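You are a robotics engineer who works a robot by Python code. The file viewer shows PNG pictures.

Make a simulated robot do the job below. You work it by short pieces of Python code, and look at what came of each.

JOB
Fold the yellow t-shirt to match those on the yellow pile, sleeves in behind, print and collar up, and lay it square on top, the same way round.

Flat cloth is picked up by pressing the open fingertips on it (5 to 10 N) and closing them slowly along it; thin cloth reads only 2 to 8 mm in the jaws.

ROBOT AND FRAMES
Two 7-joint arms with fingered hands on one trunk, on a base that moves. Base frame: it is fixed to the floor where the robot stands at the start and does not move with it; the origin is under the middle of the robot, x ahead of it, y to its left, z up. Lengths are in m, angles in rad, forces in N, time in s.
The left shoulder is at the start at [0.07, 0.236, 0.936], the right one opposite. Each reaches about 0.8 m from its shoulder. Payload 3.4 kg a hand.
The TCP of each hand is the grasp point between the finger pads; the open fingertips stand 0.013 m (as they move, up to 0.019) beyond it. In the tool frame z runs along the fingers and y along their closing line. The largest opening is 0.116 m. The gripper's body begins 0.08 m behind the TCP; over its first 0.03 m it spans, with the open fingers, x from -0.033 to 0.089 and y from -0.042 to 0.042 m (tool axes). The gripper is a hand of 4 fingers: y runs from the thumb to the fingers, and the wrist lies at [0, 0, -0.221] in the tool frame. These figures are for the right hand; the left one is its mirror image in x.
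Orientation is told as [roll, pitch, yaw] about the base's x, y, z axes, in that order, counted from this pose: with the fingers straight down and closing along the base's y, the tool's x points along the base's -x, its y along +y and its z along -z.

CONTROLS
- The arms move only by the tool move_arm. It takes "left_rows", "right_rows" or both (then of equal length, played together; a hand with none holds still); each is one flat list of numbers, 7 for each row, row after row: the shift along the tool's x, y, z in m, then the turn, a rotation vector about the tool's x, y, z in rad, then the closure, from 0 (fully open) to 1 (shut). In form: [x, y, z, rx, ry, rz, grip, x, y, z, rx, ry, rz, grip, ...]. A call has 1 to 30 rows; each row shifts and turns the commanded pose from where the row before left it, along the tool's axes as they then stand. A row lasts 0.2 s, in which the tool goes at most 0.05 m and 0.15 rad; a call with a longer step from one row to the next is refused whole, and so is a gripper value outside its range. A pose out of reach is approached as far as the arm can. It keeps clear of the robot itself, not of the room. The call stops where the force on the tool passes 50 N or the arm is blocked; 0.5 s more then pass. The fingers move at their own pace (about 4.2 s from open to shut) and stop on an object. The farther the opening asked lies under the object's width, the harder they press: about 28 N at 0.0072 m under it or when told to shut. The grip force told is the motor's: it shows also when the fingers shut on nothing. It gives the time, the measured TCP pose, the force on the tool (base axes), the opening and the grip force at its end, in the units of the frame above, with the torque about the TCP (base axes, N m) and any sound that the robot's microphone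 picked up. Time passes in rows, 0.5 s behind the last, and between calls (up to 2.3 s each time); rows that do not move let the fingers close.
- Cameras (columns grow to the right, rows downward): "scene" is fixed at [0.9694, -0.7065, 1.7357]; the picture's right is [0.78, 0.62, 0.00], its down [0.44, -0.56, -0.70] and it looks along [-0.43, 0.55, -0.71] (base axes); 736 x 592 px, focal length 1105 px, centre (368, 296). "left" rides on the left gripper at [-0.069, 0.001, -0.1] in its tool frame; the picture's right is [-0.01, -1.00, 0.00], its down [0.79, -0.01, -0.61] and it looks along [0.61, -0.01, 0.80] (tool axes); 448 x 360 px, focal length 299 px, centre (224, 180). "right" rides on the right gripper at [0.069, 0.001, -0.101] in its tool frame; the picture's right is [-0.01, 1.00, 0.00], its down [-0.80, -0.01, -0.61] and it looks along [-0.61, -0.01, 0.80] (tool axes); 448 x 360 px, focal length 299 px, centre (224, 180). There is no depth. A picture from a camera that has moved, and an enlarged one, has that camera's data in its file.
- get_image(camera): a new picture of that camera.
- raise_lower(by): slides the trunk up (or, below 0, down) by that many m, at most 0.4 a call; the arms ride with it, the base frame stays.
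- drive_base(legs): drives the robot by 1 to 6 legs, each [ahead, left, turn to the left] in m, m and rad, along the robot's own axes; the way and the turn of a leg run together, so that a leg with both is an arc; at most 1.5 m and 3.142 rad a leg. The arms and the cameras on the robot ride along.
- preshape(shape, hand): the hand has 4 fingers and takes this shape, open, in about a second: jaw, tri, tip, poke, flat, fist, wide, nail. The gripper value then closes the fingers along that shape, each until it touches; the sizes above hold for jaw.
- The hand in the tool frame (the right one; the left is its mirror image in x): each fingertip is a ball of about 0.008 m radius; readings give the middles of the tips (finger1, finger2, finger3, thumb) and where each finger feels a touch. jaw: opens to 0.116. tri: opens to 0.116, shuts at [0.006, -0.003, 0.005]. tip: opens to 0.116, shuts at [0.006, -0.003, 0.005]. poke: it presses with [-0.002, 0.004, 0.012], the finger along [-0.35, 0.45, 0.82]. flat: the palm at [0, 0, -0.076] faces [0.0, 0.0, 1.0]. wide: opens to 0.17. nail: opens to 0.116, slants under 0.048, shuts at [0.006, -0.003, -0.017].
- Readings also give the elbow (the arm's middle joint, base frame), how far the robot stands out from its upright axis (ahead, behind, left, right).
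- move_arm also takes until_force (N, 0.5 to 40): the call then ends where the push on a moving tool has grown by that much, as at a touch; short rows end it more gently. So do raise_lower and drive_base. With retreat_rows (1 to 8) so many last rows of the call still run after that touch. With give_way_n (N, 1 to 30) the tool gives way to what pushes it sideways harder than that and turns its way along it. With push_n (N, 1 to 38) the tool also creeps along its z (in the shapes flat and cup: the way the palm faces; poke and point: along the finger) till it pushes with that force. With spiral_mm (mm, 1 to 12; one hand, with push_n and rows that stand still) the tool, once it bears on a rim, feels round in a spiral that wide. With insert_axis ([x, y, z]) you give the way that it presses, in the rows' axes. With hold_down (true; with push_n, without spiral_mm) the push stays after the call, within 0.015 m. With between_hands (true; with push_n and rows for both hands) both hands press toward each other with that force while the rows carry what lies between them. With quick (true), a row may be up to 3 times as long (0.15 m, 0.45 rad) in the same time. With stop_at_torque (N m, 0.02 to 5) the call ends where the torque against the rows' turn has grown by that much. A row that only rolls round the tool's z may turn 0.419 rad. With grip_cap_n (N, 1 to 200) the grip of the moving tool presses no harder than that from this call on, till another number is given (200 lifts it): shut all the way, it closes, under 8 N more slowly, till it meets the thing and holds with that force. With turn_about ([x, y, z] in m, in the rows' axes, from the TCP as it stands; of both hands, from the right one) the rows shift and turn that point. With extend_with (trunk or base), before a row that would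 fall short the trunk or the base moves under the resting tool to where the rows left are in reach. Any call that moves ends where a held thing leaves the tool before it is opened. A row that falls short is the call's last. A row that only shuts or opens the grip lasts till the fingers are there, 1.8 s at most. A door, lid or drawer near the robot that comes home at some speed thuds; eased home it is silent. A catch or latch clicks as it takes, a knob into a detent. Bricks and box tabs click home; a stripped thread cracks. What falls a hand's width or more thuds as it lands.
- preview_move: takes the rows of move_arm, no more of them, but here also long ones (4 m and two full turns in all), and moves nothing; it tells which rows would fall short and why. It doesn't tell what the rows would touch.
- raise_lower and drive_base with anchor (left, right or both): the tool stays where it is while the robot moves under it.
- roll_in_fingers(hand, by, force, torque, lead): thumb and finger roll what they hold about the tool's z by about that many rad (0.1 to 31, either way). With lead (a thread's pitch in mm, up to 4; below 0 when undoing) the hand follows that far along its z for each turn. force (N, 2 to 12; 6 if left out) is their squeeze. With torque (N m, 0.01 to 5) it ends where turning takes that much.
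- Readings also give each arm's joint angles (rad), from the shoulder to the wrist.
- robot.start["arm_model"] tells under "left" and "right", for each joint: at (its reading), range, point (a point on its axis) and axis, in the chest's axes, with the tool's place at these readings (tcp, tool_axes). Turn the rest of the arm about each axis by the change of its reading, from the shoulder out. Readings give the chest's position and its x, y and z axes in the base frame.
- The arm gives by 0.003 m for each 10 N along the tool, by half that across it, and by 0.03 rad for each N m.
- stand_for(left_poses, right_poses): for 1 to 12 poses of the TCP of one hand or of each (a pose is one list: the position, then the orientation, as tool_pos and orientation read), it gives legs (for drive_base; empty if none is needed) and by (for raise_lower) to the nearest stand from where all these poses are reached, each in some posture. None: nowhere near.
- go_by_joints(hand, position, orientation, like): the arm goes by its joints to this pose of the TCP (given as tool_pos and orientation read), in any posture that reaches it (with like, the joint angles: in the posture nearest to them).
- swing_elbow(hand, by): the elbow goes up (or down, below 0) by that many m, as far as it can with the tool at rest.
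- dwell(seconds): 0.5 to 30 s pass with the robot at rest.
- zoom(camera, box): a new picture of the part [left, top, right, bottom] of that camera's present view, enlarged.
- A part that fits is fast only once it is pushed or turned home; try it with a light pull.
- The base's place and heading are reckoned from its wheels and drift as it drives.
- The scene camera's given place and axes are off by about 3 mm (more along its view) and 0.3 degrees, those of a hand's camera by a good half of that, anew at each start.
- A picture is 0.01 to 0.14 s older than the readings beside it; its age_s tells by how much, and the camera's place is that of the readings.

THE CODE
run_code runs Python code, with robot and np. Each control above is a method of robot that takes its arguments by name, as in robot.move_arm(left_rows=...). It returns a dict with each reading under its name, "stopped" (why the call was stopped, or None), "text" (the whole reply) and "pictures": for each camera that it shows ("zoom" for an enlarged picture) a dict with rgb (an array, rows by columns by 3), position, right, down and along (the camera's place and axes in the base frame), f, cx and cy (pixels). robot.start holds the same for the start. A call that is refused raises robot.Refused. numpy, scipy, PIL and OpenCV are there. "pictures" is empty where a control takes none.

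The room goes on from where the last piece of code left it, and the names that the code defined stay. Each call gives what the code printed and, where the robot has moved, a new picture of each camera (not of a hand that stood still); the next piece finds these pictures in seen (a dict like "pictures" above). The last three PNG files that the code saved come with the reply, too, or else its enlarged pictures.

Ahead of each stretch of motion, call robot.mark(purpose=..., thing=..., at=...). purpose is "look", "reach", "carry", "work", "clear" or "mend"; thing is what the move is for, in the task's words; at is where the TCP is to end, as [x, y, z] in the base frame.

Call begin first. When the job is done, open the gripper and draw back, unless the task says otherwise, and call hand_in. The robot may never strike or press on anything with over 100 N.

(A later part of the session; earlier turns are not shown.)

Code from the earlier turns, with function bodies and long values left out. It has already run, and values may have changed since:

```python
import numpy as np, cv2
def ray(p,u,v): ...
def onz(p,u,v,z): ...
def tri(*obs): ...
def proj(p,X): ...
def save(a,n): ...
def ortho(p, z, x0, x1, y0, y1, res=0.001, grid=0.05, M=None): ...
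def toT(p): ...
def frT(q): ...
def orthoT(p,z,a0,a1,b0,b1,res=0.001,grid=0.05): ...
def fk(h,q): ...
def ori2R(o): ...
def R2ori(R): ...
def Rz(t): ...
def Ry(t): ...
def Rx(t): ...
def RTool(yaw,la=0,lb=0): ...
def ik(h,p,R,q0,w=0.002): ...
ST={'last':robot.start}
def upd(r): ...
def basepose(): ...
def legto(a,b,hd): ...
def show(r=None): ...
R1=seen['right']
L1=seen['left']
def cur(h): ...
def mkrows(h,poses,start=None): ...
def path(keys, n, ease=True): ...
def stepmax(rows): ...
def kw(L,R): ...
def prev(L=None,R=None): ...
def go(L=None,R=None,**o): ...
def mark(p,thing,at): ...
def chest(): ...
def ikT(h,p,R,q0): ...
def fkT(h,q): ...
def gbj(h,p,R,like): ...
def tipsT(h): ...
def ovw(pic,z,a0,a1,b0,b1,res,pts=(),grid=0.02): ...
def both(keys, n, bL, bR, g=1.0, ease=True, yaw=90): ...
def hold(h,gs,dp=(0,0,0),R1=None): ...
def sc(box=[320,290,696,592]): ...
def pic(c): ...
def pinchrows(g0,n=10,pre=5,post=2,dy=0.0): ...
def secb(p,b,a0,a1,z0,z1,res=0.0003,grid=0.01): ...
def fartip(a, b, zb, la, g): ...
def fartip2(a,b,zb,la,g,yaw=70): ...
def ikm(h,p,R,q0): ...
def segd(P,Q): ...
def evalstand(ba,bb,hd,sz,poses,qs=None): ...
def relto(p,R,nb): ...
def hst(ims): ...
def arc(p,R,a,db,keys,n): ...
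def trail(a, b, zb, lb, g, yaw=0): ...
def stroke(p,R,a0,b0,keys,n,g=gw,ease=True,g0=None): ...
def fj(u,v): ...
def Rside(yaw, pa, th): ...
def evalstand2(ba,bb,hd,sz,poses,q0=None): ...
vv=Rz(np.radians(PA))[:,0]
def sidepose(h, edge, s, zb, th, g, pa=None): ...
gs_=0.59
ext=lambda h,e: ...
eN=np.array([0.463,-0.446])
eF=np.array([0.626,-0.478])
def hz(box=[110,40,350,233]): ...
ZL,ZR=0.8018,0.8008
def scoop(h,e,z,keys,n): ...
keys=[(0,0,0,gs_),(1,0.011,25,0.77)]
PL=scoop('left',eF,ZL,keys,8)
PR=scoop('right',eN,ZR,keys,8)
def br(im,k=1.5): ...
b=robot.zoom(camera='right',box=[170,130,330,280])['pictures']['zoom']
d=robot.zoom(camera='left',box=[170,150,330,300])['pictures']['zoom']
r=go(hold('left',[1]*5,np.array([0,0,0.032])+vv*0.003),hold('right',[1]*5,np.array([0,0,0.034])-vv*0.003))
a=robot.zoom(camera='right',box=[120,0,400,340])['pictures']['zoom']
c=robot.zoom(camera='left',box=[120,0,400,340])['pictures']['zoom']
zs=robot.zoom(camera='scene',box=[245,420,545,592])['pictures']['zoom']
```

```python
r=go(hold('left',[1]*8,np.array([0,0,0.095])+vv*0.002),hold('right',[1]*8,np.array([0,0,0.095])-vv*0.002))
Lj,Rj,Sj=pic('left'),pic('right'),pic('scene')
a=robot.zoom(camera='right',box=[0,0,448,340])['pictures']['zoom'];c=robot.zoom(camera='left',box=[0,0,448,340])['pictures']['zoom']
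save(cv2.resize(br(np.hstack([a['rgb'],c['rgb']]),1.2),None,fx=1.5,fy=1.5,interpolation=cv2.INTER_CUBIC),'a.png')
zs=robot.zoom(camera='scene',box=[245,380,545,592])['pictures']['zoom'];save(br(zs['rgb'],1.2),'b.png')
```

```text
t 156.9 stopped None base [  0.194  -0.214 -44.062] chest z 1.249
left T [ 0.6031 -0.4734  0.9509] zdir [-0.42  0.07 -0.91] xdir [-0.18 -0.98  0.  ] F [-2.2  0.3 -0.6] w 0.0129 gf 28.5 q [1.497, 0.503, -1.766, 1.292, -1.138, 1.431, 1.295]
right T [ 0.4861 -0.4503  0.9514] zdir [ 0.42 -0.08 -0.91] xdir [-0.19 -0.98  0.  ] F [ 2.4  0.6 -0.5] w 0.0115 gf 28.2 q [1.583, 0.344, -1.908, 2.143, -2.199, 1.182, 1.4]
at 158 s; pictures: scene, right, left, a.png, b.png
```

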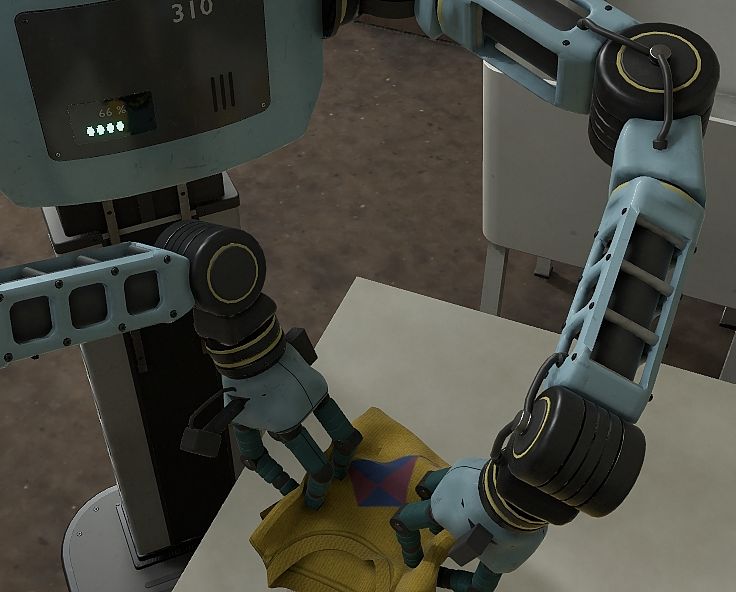

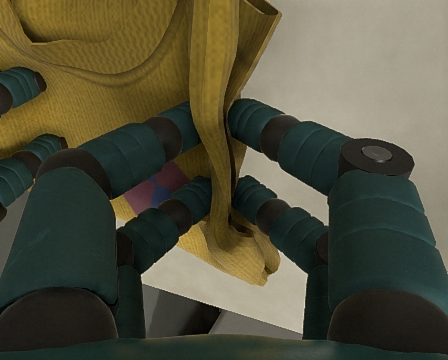

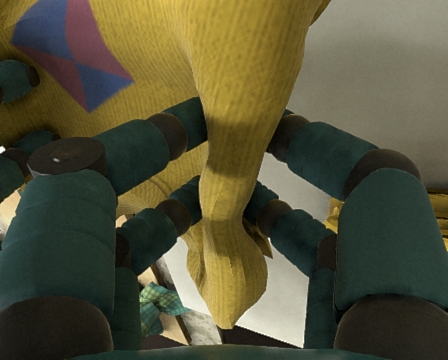

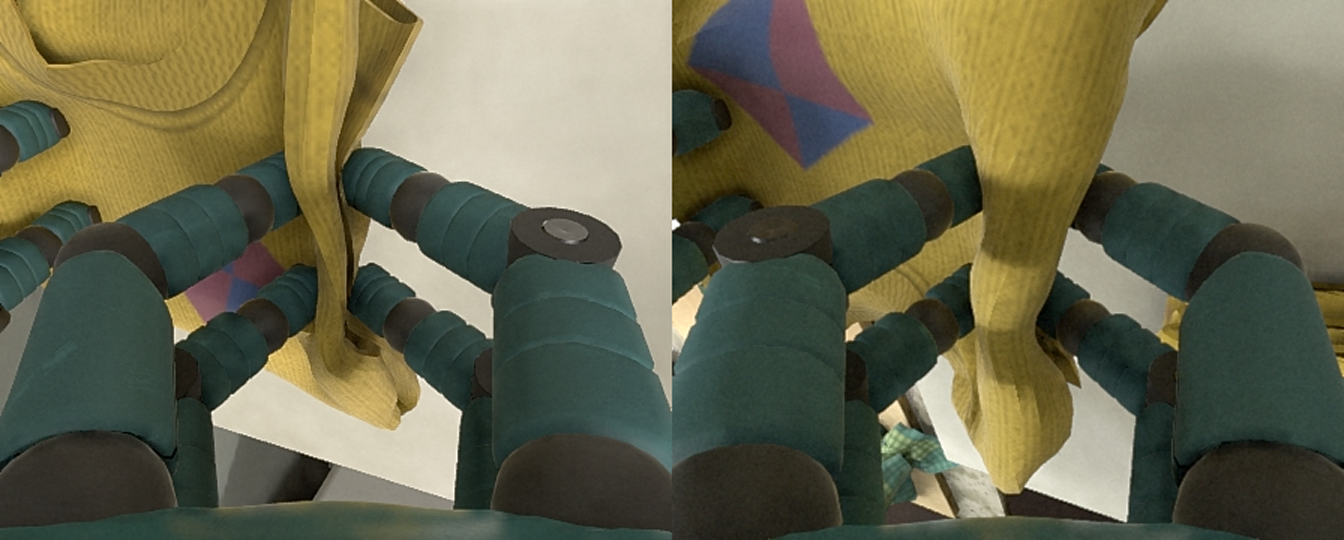

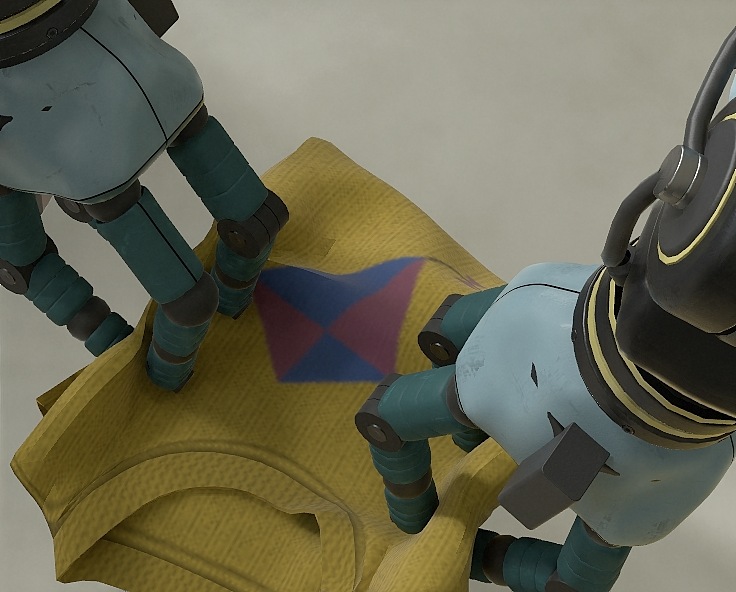

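```python
def gripframe():
    pl,Rl=cur('left');pr,Rr=cur('right');c=(pl+pr)/2;v=pl-pr;w=np.linalg.norm(v);v=v/w;v[2]=0;v/=np.linalg.norm(v)
    u=np.cross(v,[0,0,1.]);return c,u,v,w
c,u,v,w=gripframe();print(c,u,v,w)
off=None
tp=tipsT('right');print('scene px of right tips',proj(zs,frT(tp)))
for n,o in (('near fold corner',((zs,316,140),(Rj,262,283))),('kite top',((zs,279,381),(Lj,92,110))),('kite tail',((zs,424,257),(Lj,45,-5))),('kite far',((zs,395,380),(Lj,135,80))),('hem near',((zs,38,401),(Rj,282,15)))):
    x,e=tri(*o);x=toT(x);print(n,x,np.round(e,4),'grip uvz',np.round([(x-c)@u,(x-c)@v,x[2]-c[2]],3))
r=go(hold('left',[1]*2,-v*0.0015),hold('right',[1]*2,v*0.0015)) if False else None
leg=legto(0.29,-0.35,-20);print(leg)
r=upd(robot.drive_base(legs=[leg]));show()
```

```text
[ 0.5446 -0.4619  0.9511] [-0.1931 -0.9812  0.    ] [ 0.9812 -0.1931  0.    ] 0.11929094684845118
scene px of right tips [[142.5959 335.3186]
 [202.377  261.5102]
 [239.281  269.613 ]
 [182.6873 344.5512]]
near fold corner [ 0.4922 -0.3467  0.9254] [0.0027 0.0027] grip uvz [-0.103 -0.074 -0.026]
kite top [ 0.5232 -0.4593  0.9365] [0.0025 0.0025] grip uvz [ 0.002 -0.022 -0.015]
kite tail [ 0.5583 -0.4093  0.9637] [0.0024 0.0024] grip uvz [-0.054  0.003  0.013]
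kite far [ 0.5604 -0.4444  0.9375] [0.0027 0.0027] grip uvz [-0.02   0.012 -0.014]
hem near [ 0.4565 -0.5031  0.9473] [0.0036 0.0036] grip uvz [ 0.057 -0.079 -0.004]
[0.15511476310294434, -0.06484630163736115, 0.4199604415725243]
t 161.3 stopped None base [  0.289  -0.351 -18.909] chest z 1.2491
left T [ 0.7692 -0.4123  0.9528] zdir [-0.41 -0.1  -0.91] xdir [ 0.24 -0.97  0.  ] F [-1.8 -0.8 -0.5] w 0.0126 gf 27.9 q [1.499, 0.501, -1.766, 1.29, -1.136, 1.436, 1.293]
right T [ 0.6526 -0.44    0.9528] zdir [ 0.41  0.1  -0.9 ] xdir [ 0.24 -0.97  0.  ] F [ 2.   1.2 -0.2] w 0.0115 gf 28.2 q [1.583, 0.342, -1.906, 2.147, -2.201, 1.185, 1.405]
at 161 s; pictures: scene, right, left
```

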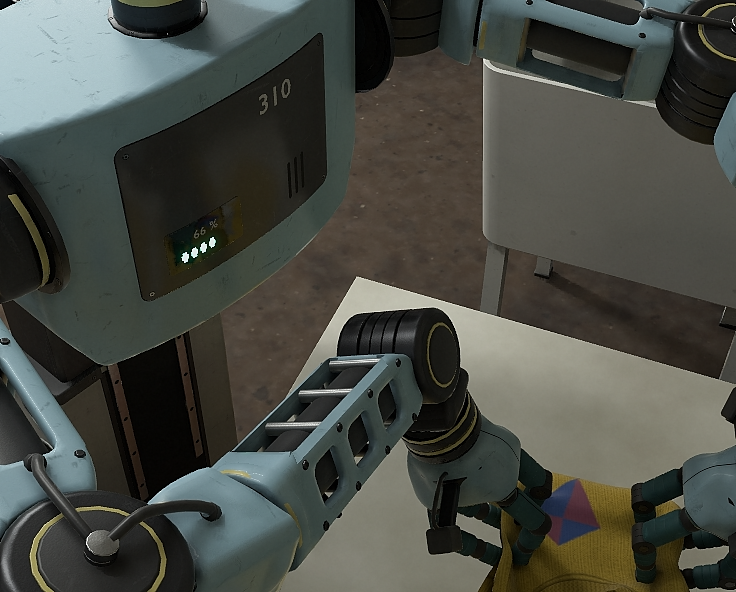

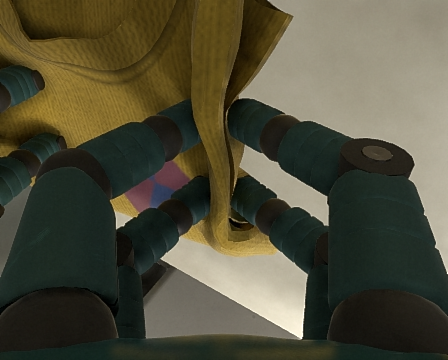

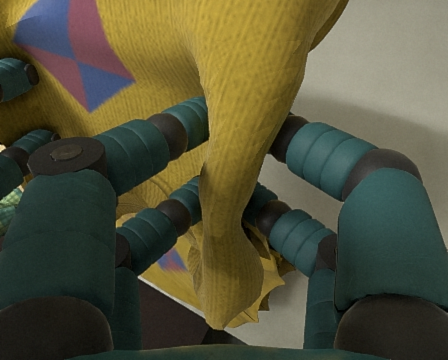

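```python
def carry(keys,n,ease=True,dw=0.0,g=1.0):
    # keys: (t, centre, heading of u in deg, pitch in deg); both hands ride rigidly
    c,u,v,w=gripframe();h0=np.degrees(np.arctan2(u[1],u[0]))
    C=path([(0,c,np.eye(3),g)]+[(t,cc,Rz(np.radians(hh))@Ry(np.radians(pp))@Rz(np.radians(-h0)),g) for t,cc,hh,pp in keys],n,ease)
    out=[]
    for h,sg in (('left',1),('right',-1)):
        p,R=cur(h);out.append([(cc+M@(p-c+sg*v*dw/2*min(1,(i+1)/3)),M@R,gg) for i,(cc,M,gg) in enumerate(C)])
    return out
c,u,v,w=gripframe();print(c,u,w)
PL,PR=carry([(0.5,[0.688,-0.555,0.968],-36,0),(1,[0.675,-0.667,0.965],0,0)],24,dw=-0.003)
fin=[(P[-1][0]+[0.067,0,-0.09],P[-1][1],1) for P in (PL,PR)]
rp=prev(PL+[fin[0]],PR+[fin[1]])
if 'every row is in reach' in rp['text']:
    mark('carry','folded yellow t-shirt onto the yellow pile',[0.741,-0.61,0.875])
    r=go(PL,PR)
    Lk,Rk=pic('left'),pic('right')
    save(hst([ovw(Lk,0.85,0.56,0.92,-0.84,-0.50,0.0006,tipsT('left')),ovw(Rk,0.85,0.56,0.92,-0.84,-0.50,0.0006,tipsT('right'))]),'a.png')
```

```text
[ 0.7109 -0.4261  0.9528] [ 0.2307 -0.973   0.    ] 0.11980525864919292
{'left_rows': (np.float64(0.1122), np.float64(0.076)), 'right_rows': (np.float64(0.1122), np.float64(0.076))}
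every row is in reach
left fingertips at the last pose, as now bent (base frame): [[0.869, -0.39, 0.875], [0.906, -0.38, 0.875], [0.901, -0.364, 0.867], [0.865, -0.373, 0.867]]
right fingertips at the last pose, as now bent (base frame): [[0.938, -0.489, 0.868], [0.902, -0.5, 0.866], [0.897, -0.485, 0.874], [0.934, -0.473, 0.875]]
t 167.9 stopped None base [  0.289  -0.351 -18.909] chest z 1.2494
left T [ 0.6772 -0.611   0.9637] zdir [ 0.   -0.42 -0.91] xdir [ 1.    0.01 -0.  ] F [-0.5 -2.4 -0.3] w 0.0126 gf 28.2 q [2.126, -0.173, -2.435, 1.607, -0.695, 0.328, 3.009]
right T [ 0.6777 -0.7276  0.9626] zdir [ 0.    0.43 -0.9 ] xdir [1. 0. 0.] F [0.5 3.3 0.6] w 0.0112 gf 27.2 q [1.627, 0.942, -1.909, 1.503, -1.056, 1.216, -1.515]
at 168 s; pictures: scene, right, left, a.png
```

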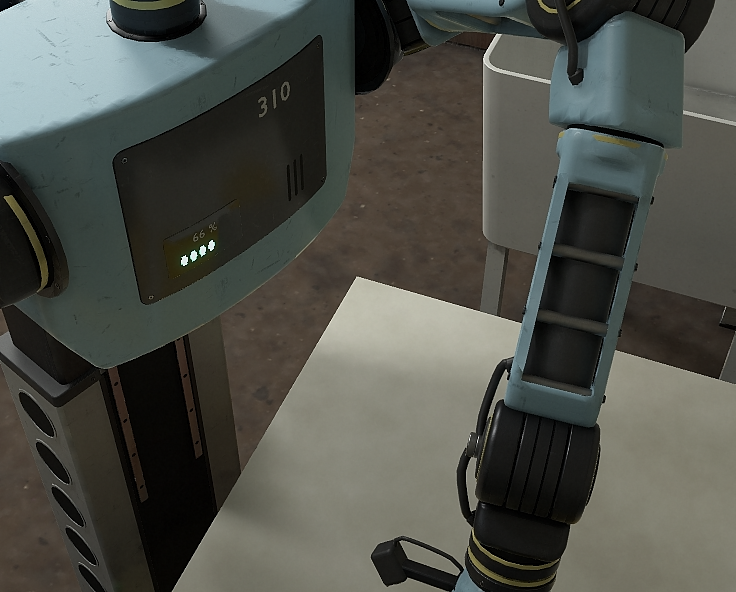

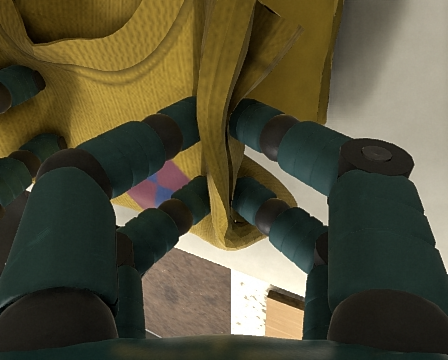

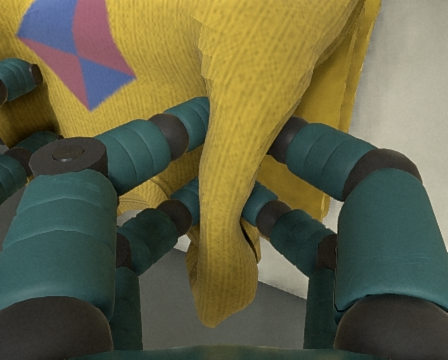

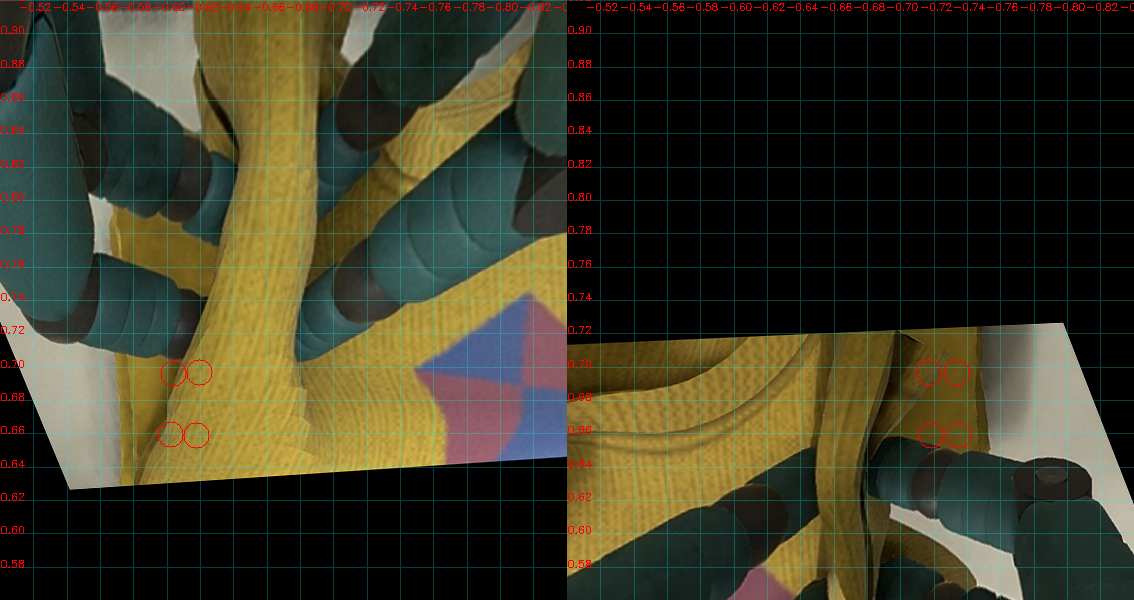

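```python
print('right cam',toT(Rk['position']),'left cam',toT(Lk['position']))
print('near table edge',[np.round(toT(onz(Rk,u_,v_,0.8)),3) for u_,v_ in ((175,246),(230,272),(300,305))])
print('ref near edge   ',[np.round(toT(onz(L1,u_,v_,0.8)),3) for u_,v_ in ((130,199),(340,204))])
print('wall line',[np.round(toT(onz(Lk,u_,v_,0.8)),3) for u_,v_ in ((262,277),(303,298))],'ref',[np.round(toT(onz(R1,u_,v_,0.8)),3) for u_,v_ in ((110,246),(340,246))])
for z in (0.86,0.88,0.9,0.92): print(z,np.round(toT(onz(Rk,292,200,z)),3),np.round(toT(onz(Rk,232,249,z)),3))
a=robot.zoom(camera='right',box=[130,0,390,330])['pictures']['zoom'];c_=robot.zoom(camera='left',box=[150,0,410,330])['pictures']['zoom']
save(cv2.resize(br(np.hstack([a['rgb'],c_['rgb']]),1.3),None,fx=1.5,fy=1.5,interpolation=cv2.INTER_CUBIC),'a.png')
save(hst([orthoT(Rk,0.8,0.30,0.75,-0.85,-0.45,0.001,0.02),orthoT(Lk,0.8,0.60,1.05,-0.85,-0.45,0.001,0.02)]),'b.png')
```

```text
right cam [ 0.7459 -0.7707  1.0528] left cam [ 0.6086 -0.5709  1.0561]
near table edge [array([ 0.372, -0.563,  0.8  ]), array([ 0.361, -0.66 ,  0.8  ]), array([ 0.349, -0.769,  0.8  ])]
ref near edge    [array([ 0.361, -0.077,  0.8  ]), array([ 0.361, -0.415,  0.8  ])]
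wall line [array([ 0.977, -0.622,  0.8  ]), array([ 0.988, -0.561,  0.8  ])] ref [array([ 0.978, -0.832,  0.8  ]), array([ 0.975, -0.375,  0.8  ])]
0.86 [ 0.583 -0.741  0.86 ] [ 0.494 -0.688  0.86 ]
0.88 [ 0.6   -0.744  0.88 ] [ 0.52  -0.697  0.88 ]
0.9 [ 0.617 -0.747  0.9  ] [ 0.546 -0.705  0.9  ]
0.92 [ 0.633 -0.75   0.92 ] [ 0.572 -0.714  0.92 ]
at 171 s; pictures: a.png, b.png
```

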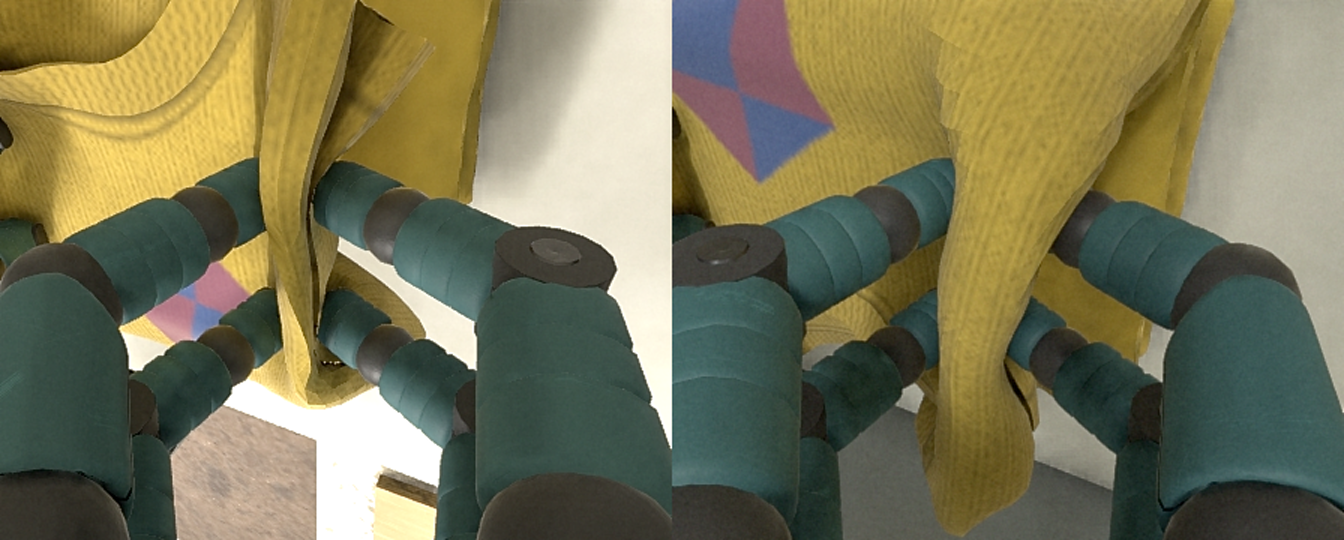

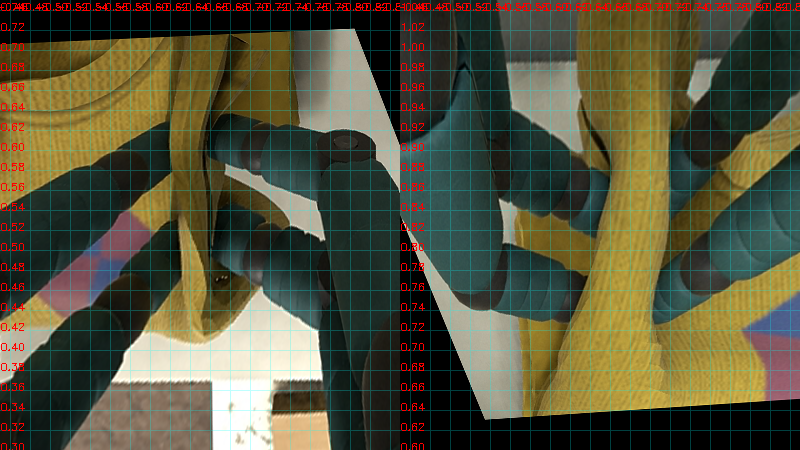

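```python
PL,PR=carry([(0.35,[0.695,-0.665,0.927],0,0),(0.7,[0.73,-0.665,0.909],0,0),(1,[0.76,-0.665,0.904],0,0)],16,dw=-0.003)
rp=prev(PL,PR)
if 'every row is in reach' in rp['text']:
    r=go(PL,PR)
    Lm,Rm=pic('left'),pic('right')
    a=robot.zoom(camera='right',box=[100,0,400,340])['pictures']['zoom'];c_=robot.zoom(camera='left',box=[100,0,400,340])['pictures']['zoom']
    save(cv2.resize(br(np.hstack([a['rgb'],c_['rgb']]),1.3),None,fx=1.5,fy=1.5,interpolation=cv2.INTER_CUBIC),'a.png')
    save(hst([ovw(Lm,0.85,0.58,0.92,-0.80,-0.52,0.0006,tipsT('left')),ovw(Rm,0.85,0.58,0.92,-0.80,-0.52,0.0006,tipsT('right'))]),'b.png')
```

```text
{'left_rows': (np.float64(0.0097), np.float64(0.001)), 'right_rows': (np.float64(0.0097), np.float64(0.001))}
every row is in reach
left fingertips at the last pose, as now bent (base frame): [[0.884, -0.382, 0.906], [0.92, -0.372, 0.905], [0.916, -0.357, 0.898], [0.88, -0.367, 0.899]]
right fingertips at the last pose, as now bent (base frame): [[0.952, -0.48, 0.899], [0.915, -0.491, 0.898], [0.911, -0.475, 0.905], [0.947, -0.464, 0.906]]
t 177.7 stopped None base [  0.289  -0.351 -18.909] chest z 1.2494
left T [ 0.7595 -0.6071  0.904 ] zdir [ 0.   -0.42 -0.91] xdir [ 1.    0.01 -0.  ] F [-0.7 -1.8  0. ] w 0.0126 gf 28.0 q [1.798, -0.087, -2.436, 1.244, -0.716, 0.457, 2.728]
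right T [ 0.7589 -0.7215  0.9043] zdir [ 0.    0.43 -0.9 ] xdir [1. 0. 0.] F [0.5 1.9 0.8] w 0.0112 gf 28.5 q [1.429, 0.559, -1.843, 0.925, -0.988, 1.241, -1.705]
at 178 s; pictures: scene, right, left, a.png, b.png
```

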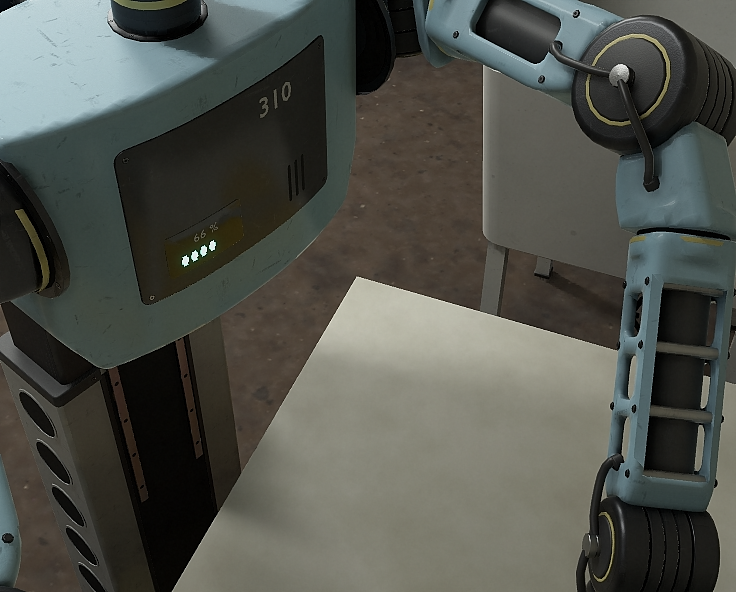

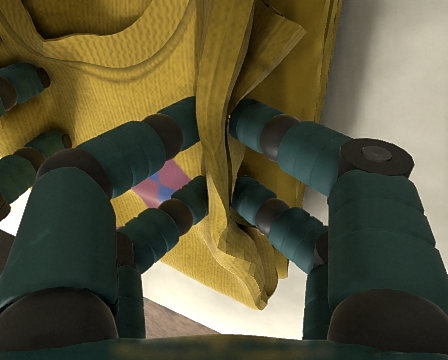

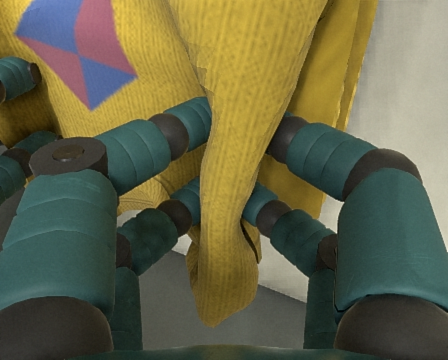

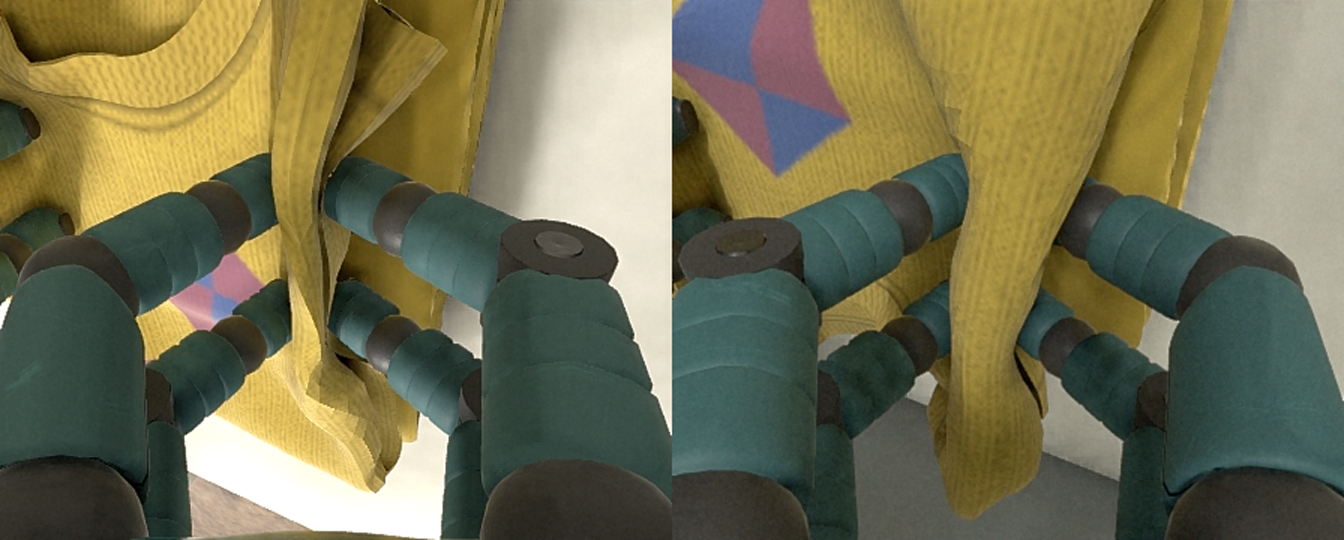

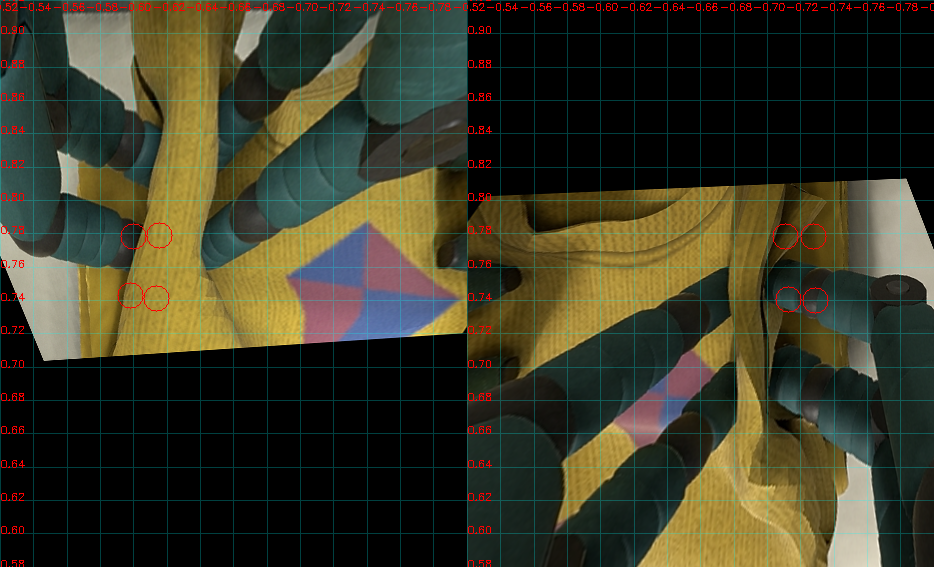

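```python
PL,PR=carry([(0.4,[0.758,-0.662,0.889],0,0),(1,[0.750,-0.661,0.870],0,0)],8,dw=-0.002)
r=go(PL,PR,until_force=3);print([l for l in r['text'].split('\n') if 'touch' in l]);print(tipsT('left'),tipsT('right'))
Lm,Rm=pic('left'),pic('right')
a=robot.zoom(camera='right',box=[100,0,400,340])['pictures']['zoom'];c_=robot.zoom(camera='left',box=[100,0,400,340])['pictures']['zoom']
save(cv2.resize(br(np.hstack([a['rgb'],c_['rgb']]),1.3),None,fx=1.5,fy=1.5,interpolation=cv2.INTER_CUBIC),'a.png')
```

```text
t 182.2 stopped stopped in row 6 (left hand): the force on the tool changed by as much as was asked; the commanded pose now lies on the row's line, as far along as the tool got base [  0.289  -0.351 -18.909] chest z 1.2493
left T [ 0.7583 -0.6061  0.8889] zdir [ 0.   -0.42 -0.91] xdir [ 1.    0.01 -0.  ] F [-0.7 -0.9  1.1] w 0.0126 gf 28.0 q [1.761, -0.098, -2.45, 1.223, -0.719, 0.438, 2.719]
right T [ 0.7589 -0.7183  0.8883] zdir [ 0.    0.43 -0.9 ] xdir [1. 0. 0.] F [-0.   1.7  0.7] w 0.0112 gf 28.1 q [1.395, 0.536, -1.838, 0.892, -0.991, 1.223, -1.723]
[]
[[ 0.7397 -0.613   0.8901]
 [ 0.7773 -0.6149  0.8899]
 [ 0.7769 -0.5991  0.8821]
 [ 0.7401 -0.5978  0.8821]] [[ 0.7779 -0.7244  0.8828]
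 [ 0.7397 -0.7256  0.8813]
 [ 0.7399 -0.7094  0.8892]
 [ 0.7779 -0.7077  0.8897]]
at 183 s; pictures: scene, right, left, a.png
```

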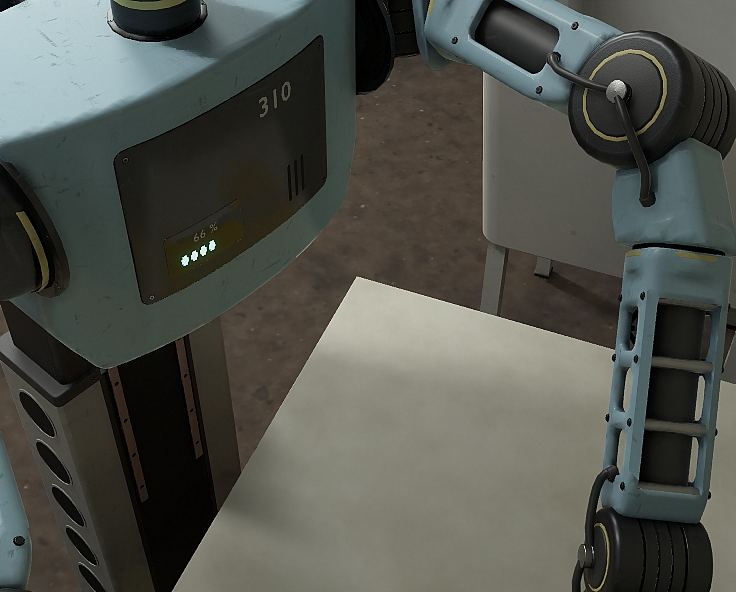

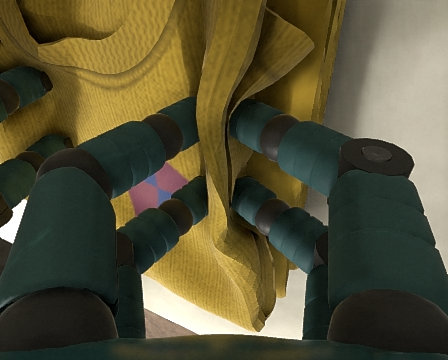

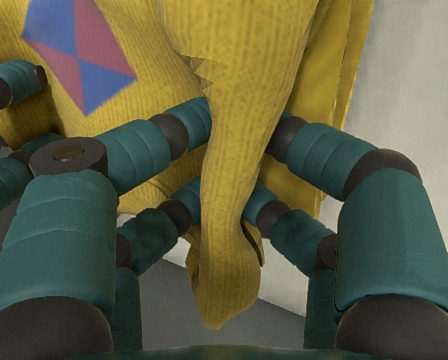

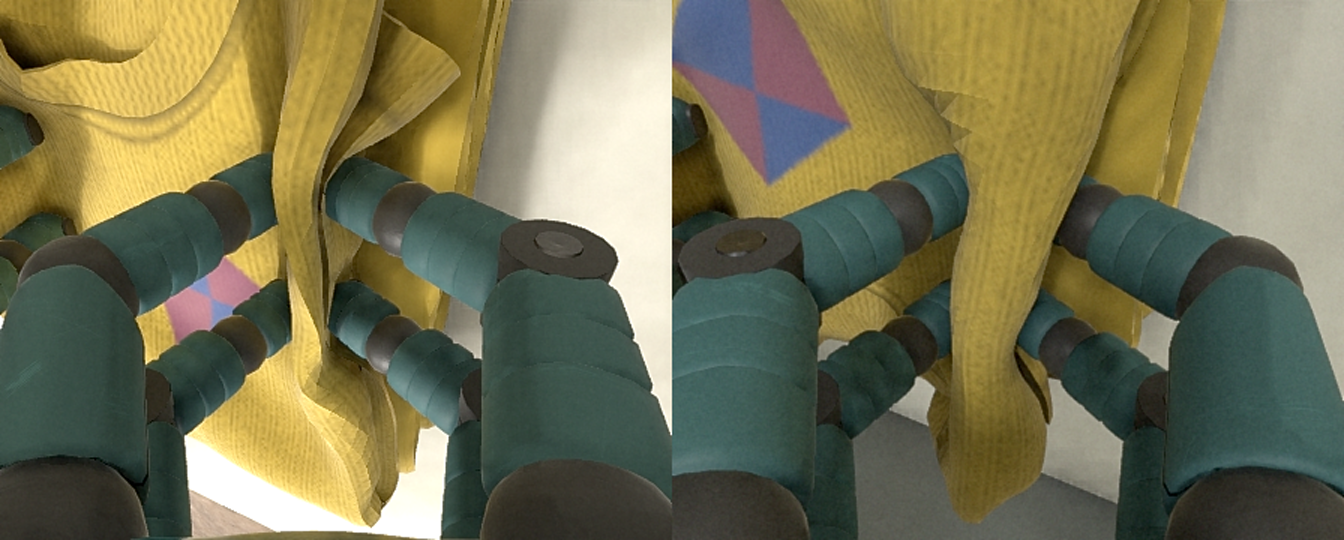

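```python
print(toT(Rm['position']))
for z in (0.87,0.88,0.89): print(z,'fold corner',np.round(toT(onz(Rm,260,331,z)),3),'fold mid',np.round(toT(onz(Rm,150,288,z)),3))
for z in (0.845,0.855): print(z,'pile corner',np.round(toT(onz(Rm,280,297,z)),3),np.round(toT(onz(Rm,287,268,z)),3))
Rm0=None
save(hst([ovw(Lm,0.853,0.58,0.92,-0.80,-0.52,0.0006,tipsT('left')),ovw(Rm,0.853,0.58,0.92,-0.80,-0.52,0.0006,tipsT('right'))]),'b.png')
# pile edge heights from the two last right views
print('pile side, right cam',[np.round(toT(onz(Rm,338,0,z)),3) for z in (0.84,0.85,0.86)],[np.round(toT(onz(Rk,337,0,z)),3) for z in (0.84,0.85,0.86)])
```

```text
[ 0.8271 -0.7613  0.9785]
0.87 fold corner [ 0.605 -0.738  0.87 ] fold mid [ 0.593 -0.636  0.87 ]
0.88 fold corner [ 0.625 -0.74   0.88 ] fold mid [ 0.614 -0.648  0.88 ]
0.89 fold corner [ 0.646 -0.742  0.89 ] fold mid [ 0.636 -0.659  0.89 ]
0.845 pile corner [ 0.617 -0.744  0.845] [ 0.653 -0.745  0.845]
0.855 pile corner [ 0.633 -0.745  0.855] [ 0.666 -0.746  0.855]
pile side, right cam [array([ 0.812, -0.744,  0.84 ]), array([ 0.813, -0.745,  0.85 ]), array([ 0.814, -0.746,  0.86 ])] [array([ 0.723, -0.743,  0.84 ]), array([ 0.724, -0.745,  0.85 ]), array([ 0.725, -0.746,  0.86 ])]
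at 183 s; pictures: b.png
```

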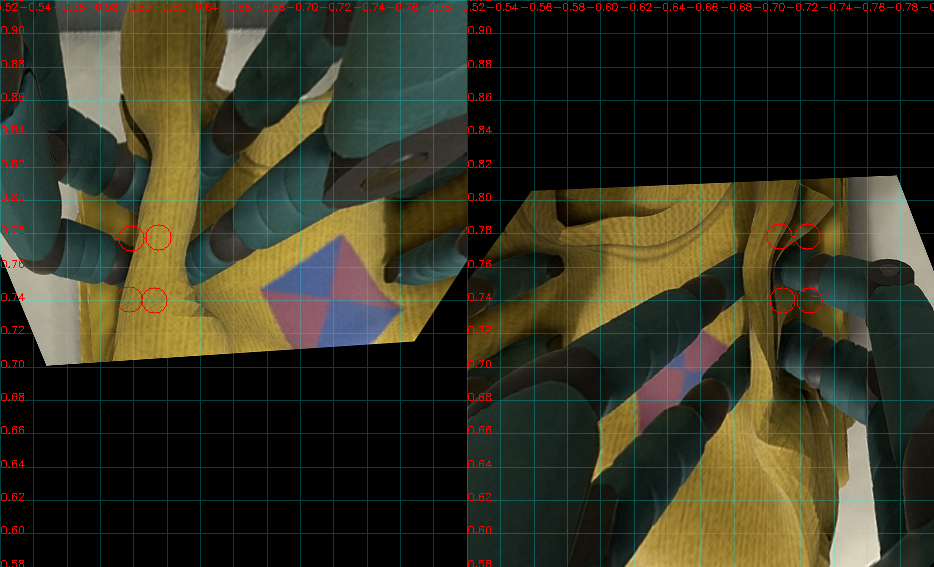

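```python
def uppose(h,a,b,zb,th,g):
    # inner (upper) tips' middle at (a,b), underside at zb; collar toward +a
    sg=1 if h=='right' else -1
    R=Rside(90,90,sg*th);half=0.008+0.058*(1-g);off=R@np.array([0,-sg*half,0.005])
    return np.array([a,b,zb+0.008])-off,R,g
print(uppose('left',0.7585,-0.614,0.882,25,1)[0],cur('left')[0],uppose('right',0.7589,-0.7086,0.8815,25,1)[0],cur('right')[0])
pL,RL=cur('left');pR,RR=cur('right')
PL=path([(0,pL,RL,1),(1,pL+[-0.006,0.001,0.0],RL,1)],2,False);PR=path([(0,pR,RR,1),(1,pR+[-0.006,0.001,0.0],RR,1)],2,False)
PL+=path([(0,*PL[-1]),(0.4,*uppose('left',0.7525,-0.612,0.884,21,0.78)),(1,*uppose('left',0.7525,-0.609,0.886,12,0.5))],13,False)
PR+=path([(0,*PR[-1]),(0.4,*uppose('right',0.7525,-0.709,0.883,21,0.78)),(1,*uppose('right',0.7525,-0.712,0.885,12,0.5))],13,False)
rp=prev(PL,PR)
if 'every row is in reach' in rp['text']:
    mark('clear','folded yellow t-shirt: let go on the pile',PL[-1][0])
    r=go(PL,PR);print(tipsT('left'),tipsT('right'))
    a=robot.zoom(camera='right',box=[0,0,400,340])['pictures']['zoom'];c_=robot.zoom(camera='left',box=[0,0,400,340])['pictures']['zoom']
    save(cv2.resize(br(np.hstack([a['rgb'],c_['rgb']]),1.2),None,fx=1.5,fy=1.5,interpolation=cv2.INTER_CUBIC),'a.png')
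```

```text
[ 0.7585 -0.6046  0.8912] [ 0.7583 -0.6061  0.8889] [ 0.7589 -0.718   0.8907] [ 0.7589 -0.7183  0.8883]
{'left_rows': (np.float64(0.003), np.float64(0.02)), 'right_rows': (np.float64(0.003), np.float64(0.02))}
every row is in reach
left fingertips at the last pose, as now bent (base frame): [[0.868, -0.349, 0.89], [0.904, -0.339, 0.89], [0.9, -0.323, 0.886], [0.864, -0.332, 0.886]]
right fingertips at the last pose, as now bent (base frame): [[0.954, -0.509, 0.886], [0.918, -0.52, 0.885], [0.913, -0.504, 0.889], [0.949, -0.492, 0.889]]
t 187.2 stopped None base [  0.289  -0.351 -18.909] chest z 1.2495
left T [ 0.7535 -0.5708  0.8909] zdir [ 0.   -0.21 -0.98] xdir [1. 0. 0.] F [ 0.2 -1.1 -0.1] w 0.0571 gf 0.0 q [1.824, -0.152, -2.484, 1.222, -0.754, 0.649, 2.808]
right T [ 0.7533 -0.7487  0.89  ] zdir [-0.    0.21 -0.98] xdir [1.   0.01 0.  ] F [0.1 1.  0.2] w 0.0574 gf 0.1 q [1.497, 0.572, -1.951, 1.049, -1.185, 1.159, -1.546]
[[ 0.7345 -0.6078  0.8936]
 [ 0.7729 -0.6081  0.8943]
 [ 0.773  -0.5364  0.8786]
 [ 0.7357 -0.5354  0.8788]] [[ 0.773  -0.7836  0.8774]
 [ 0.7342 -0.7828  0.878 ]
 [ 0.7339 -0.7111  0.8924]
 [ 0.7725 -0.7117  0.8923]]
at 187 s; pictures: scene, right, left, a.png
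```

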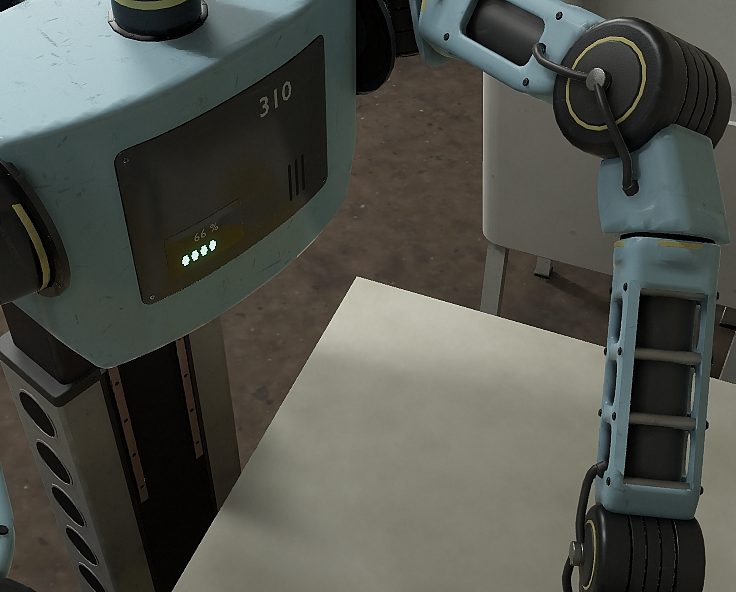

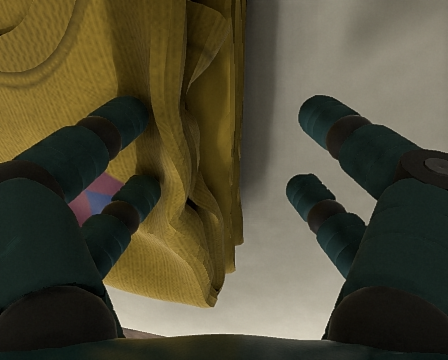

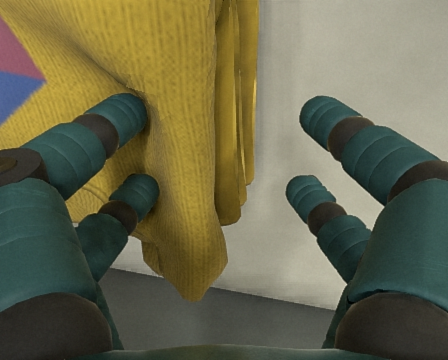

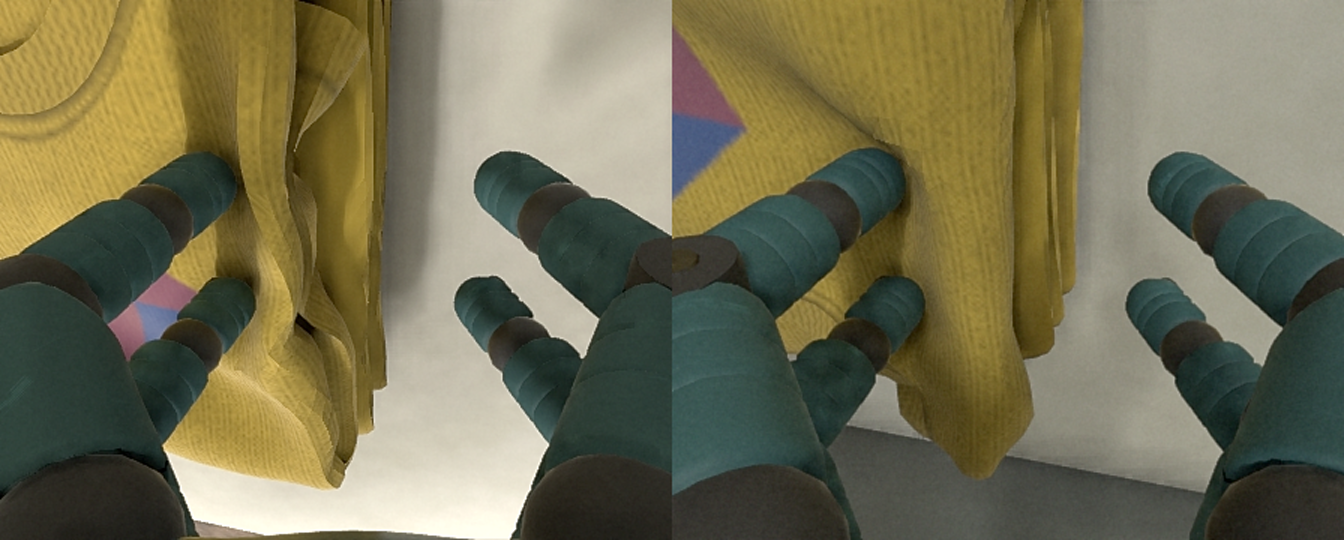

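```python
pL,RL=cur('left');pR,RR=cur('right')
PL=path([(0,pL,RL,0.5),(0.55,*uppose('left',0.7535,-0.587,0.883,15,0.5)),(1,*uppose('left',0.7535,-0.566,0.881,17,0.5))],12)
PR=path([(0,pR,RR,0.5),(0.55,*uppose('right',0.7535,-0.734,0.881,14,0.5)),(1,*uppose('right',0.7535,-0.756,0.877,15,0.5))],12)
rp=prev(PL,PR)
if 'every row is in reach' in rp['text']:
    mark('work','folded yellow t-shirt: smooth its sides flat on the pile',PL[-1][0])
    r=go(PL,PR);print(tipsT('left'),tipsT('right'))
    a=robot.zoom(camera='right',box=[0,0,300,340])['pictures']['zoom'];c_=robot.zoom(camera='left',box=[0,0,300,340])['pictures']['zoom']
    save(cv2.resize(br(np.hstack([a['rgb'],c_['rgb']]),1.2),None,fx=1.5,fy=1.5,interpolation=cv2.INTER_CUBIC),'a.png')
```

```text
{'left_rows': (np.float64(0.0046), np.float64(0.01)), 'right_rows': (np.float64(0.0049), np.float64(0.007))}
every row is in reach
left fingertips at the last pose, as now bent (base frame): [[0.864, -0.337, 0.889], [0.901, -0.327, 0.889], [0.881, -0.26, 0.867], [0.845, -0.269, 0.867]]
right fingertips at the last pose, as now bent (base frame): [[0.974, -0.578, 0.865], [0.937, -0.587, 0.866], [0.917, -0.52, 0.885], [0.954, -0.509, 0.885]]
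t 190.1 stopped None base [  0.289  -0.351 -18.909] chest z 1.2495
left T [ 0.7533 -0.5299  0.8829] zdir [ 0.01 -0.29 -0.96] xdir [1. 0. 0.] F [-0.  -1.1  0.5] w 0.0574 gf 0.0 q [1.888, -0.014, -2.543, 1.464, -0.799, 0.436, 2.81]
right T [ 0.7531 -0.7938  0.8798] zdir [-0.    0.26 -0.96] xdir [ 1. -0. -0.] F [0.3 0.9 0.6] w 0.0577 gf 0.0 q [1.412, 0.539, -1.885, 0.775, -1.101, 1.241, -1.778]
[[ 0.7341 -0.566   0.8903]
 [ 0.7726 -0.5668  0.8895]
 [ 0.7729 -0.4966  0.8679]
 [ 0.7356 -0.4956  0.8678]] [[ 0.7725 -0.8281  0.8651]
 [ 0.7337 -0.8269  0.8659]
 [ 0.7341 -0.7562  0.8845]
 [ 0.7727 -0.7571  0.8842]]
at 190 s; pictures: scene, right, left, a.png
```

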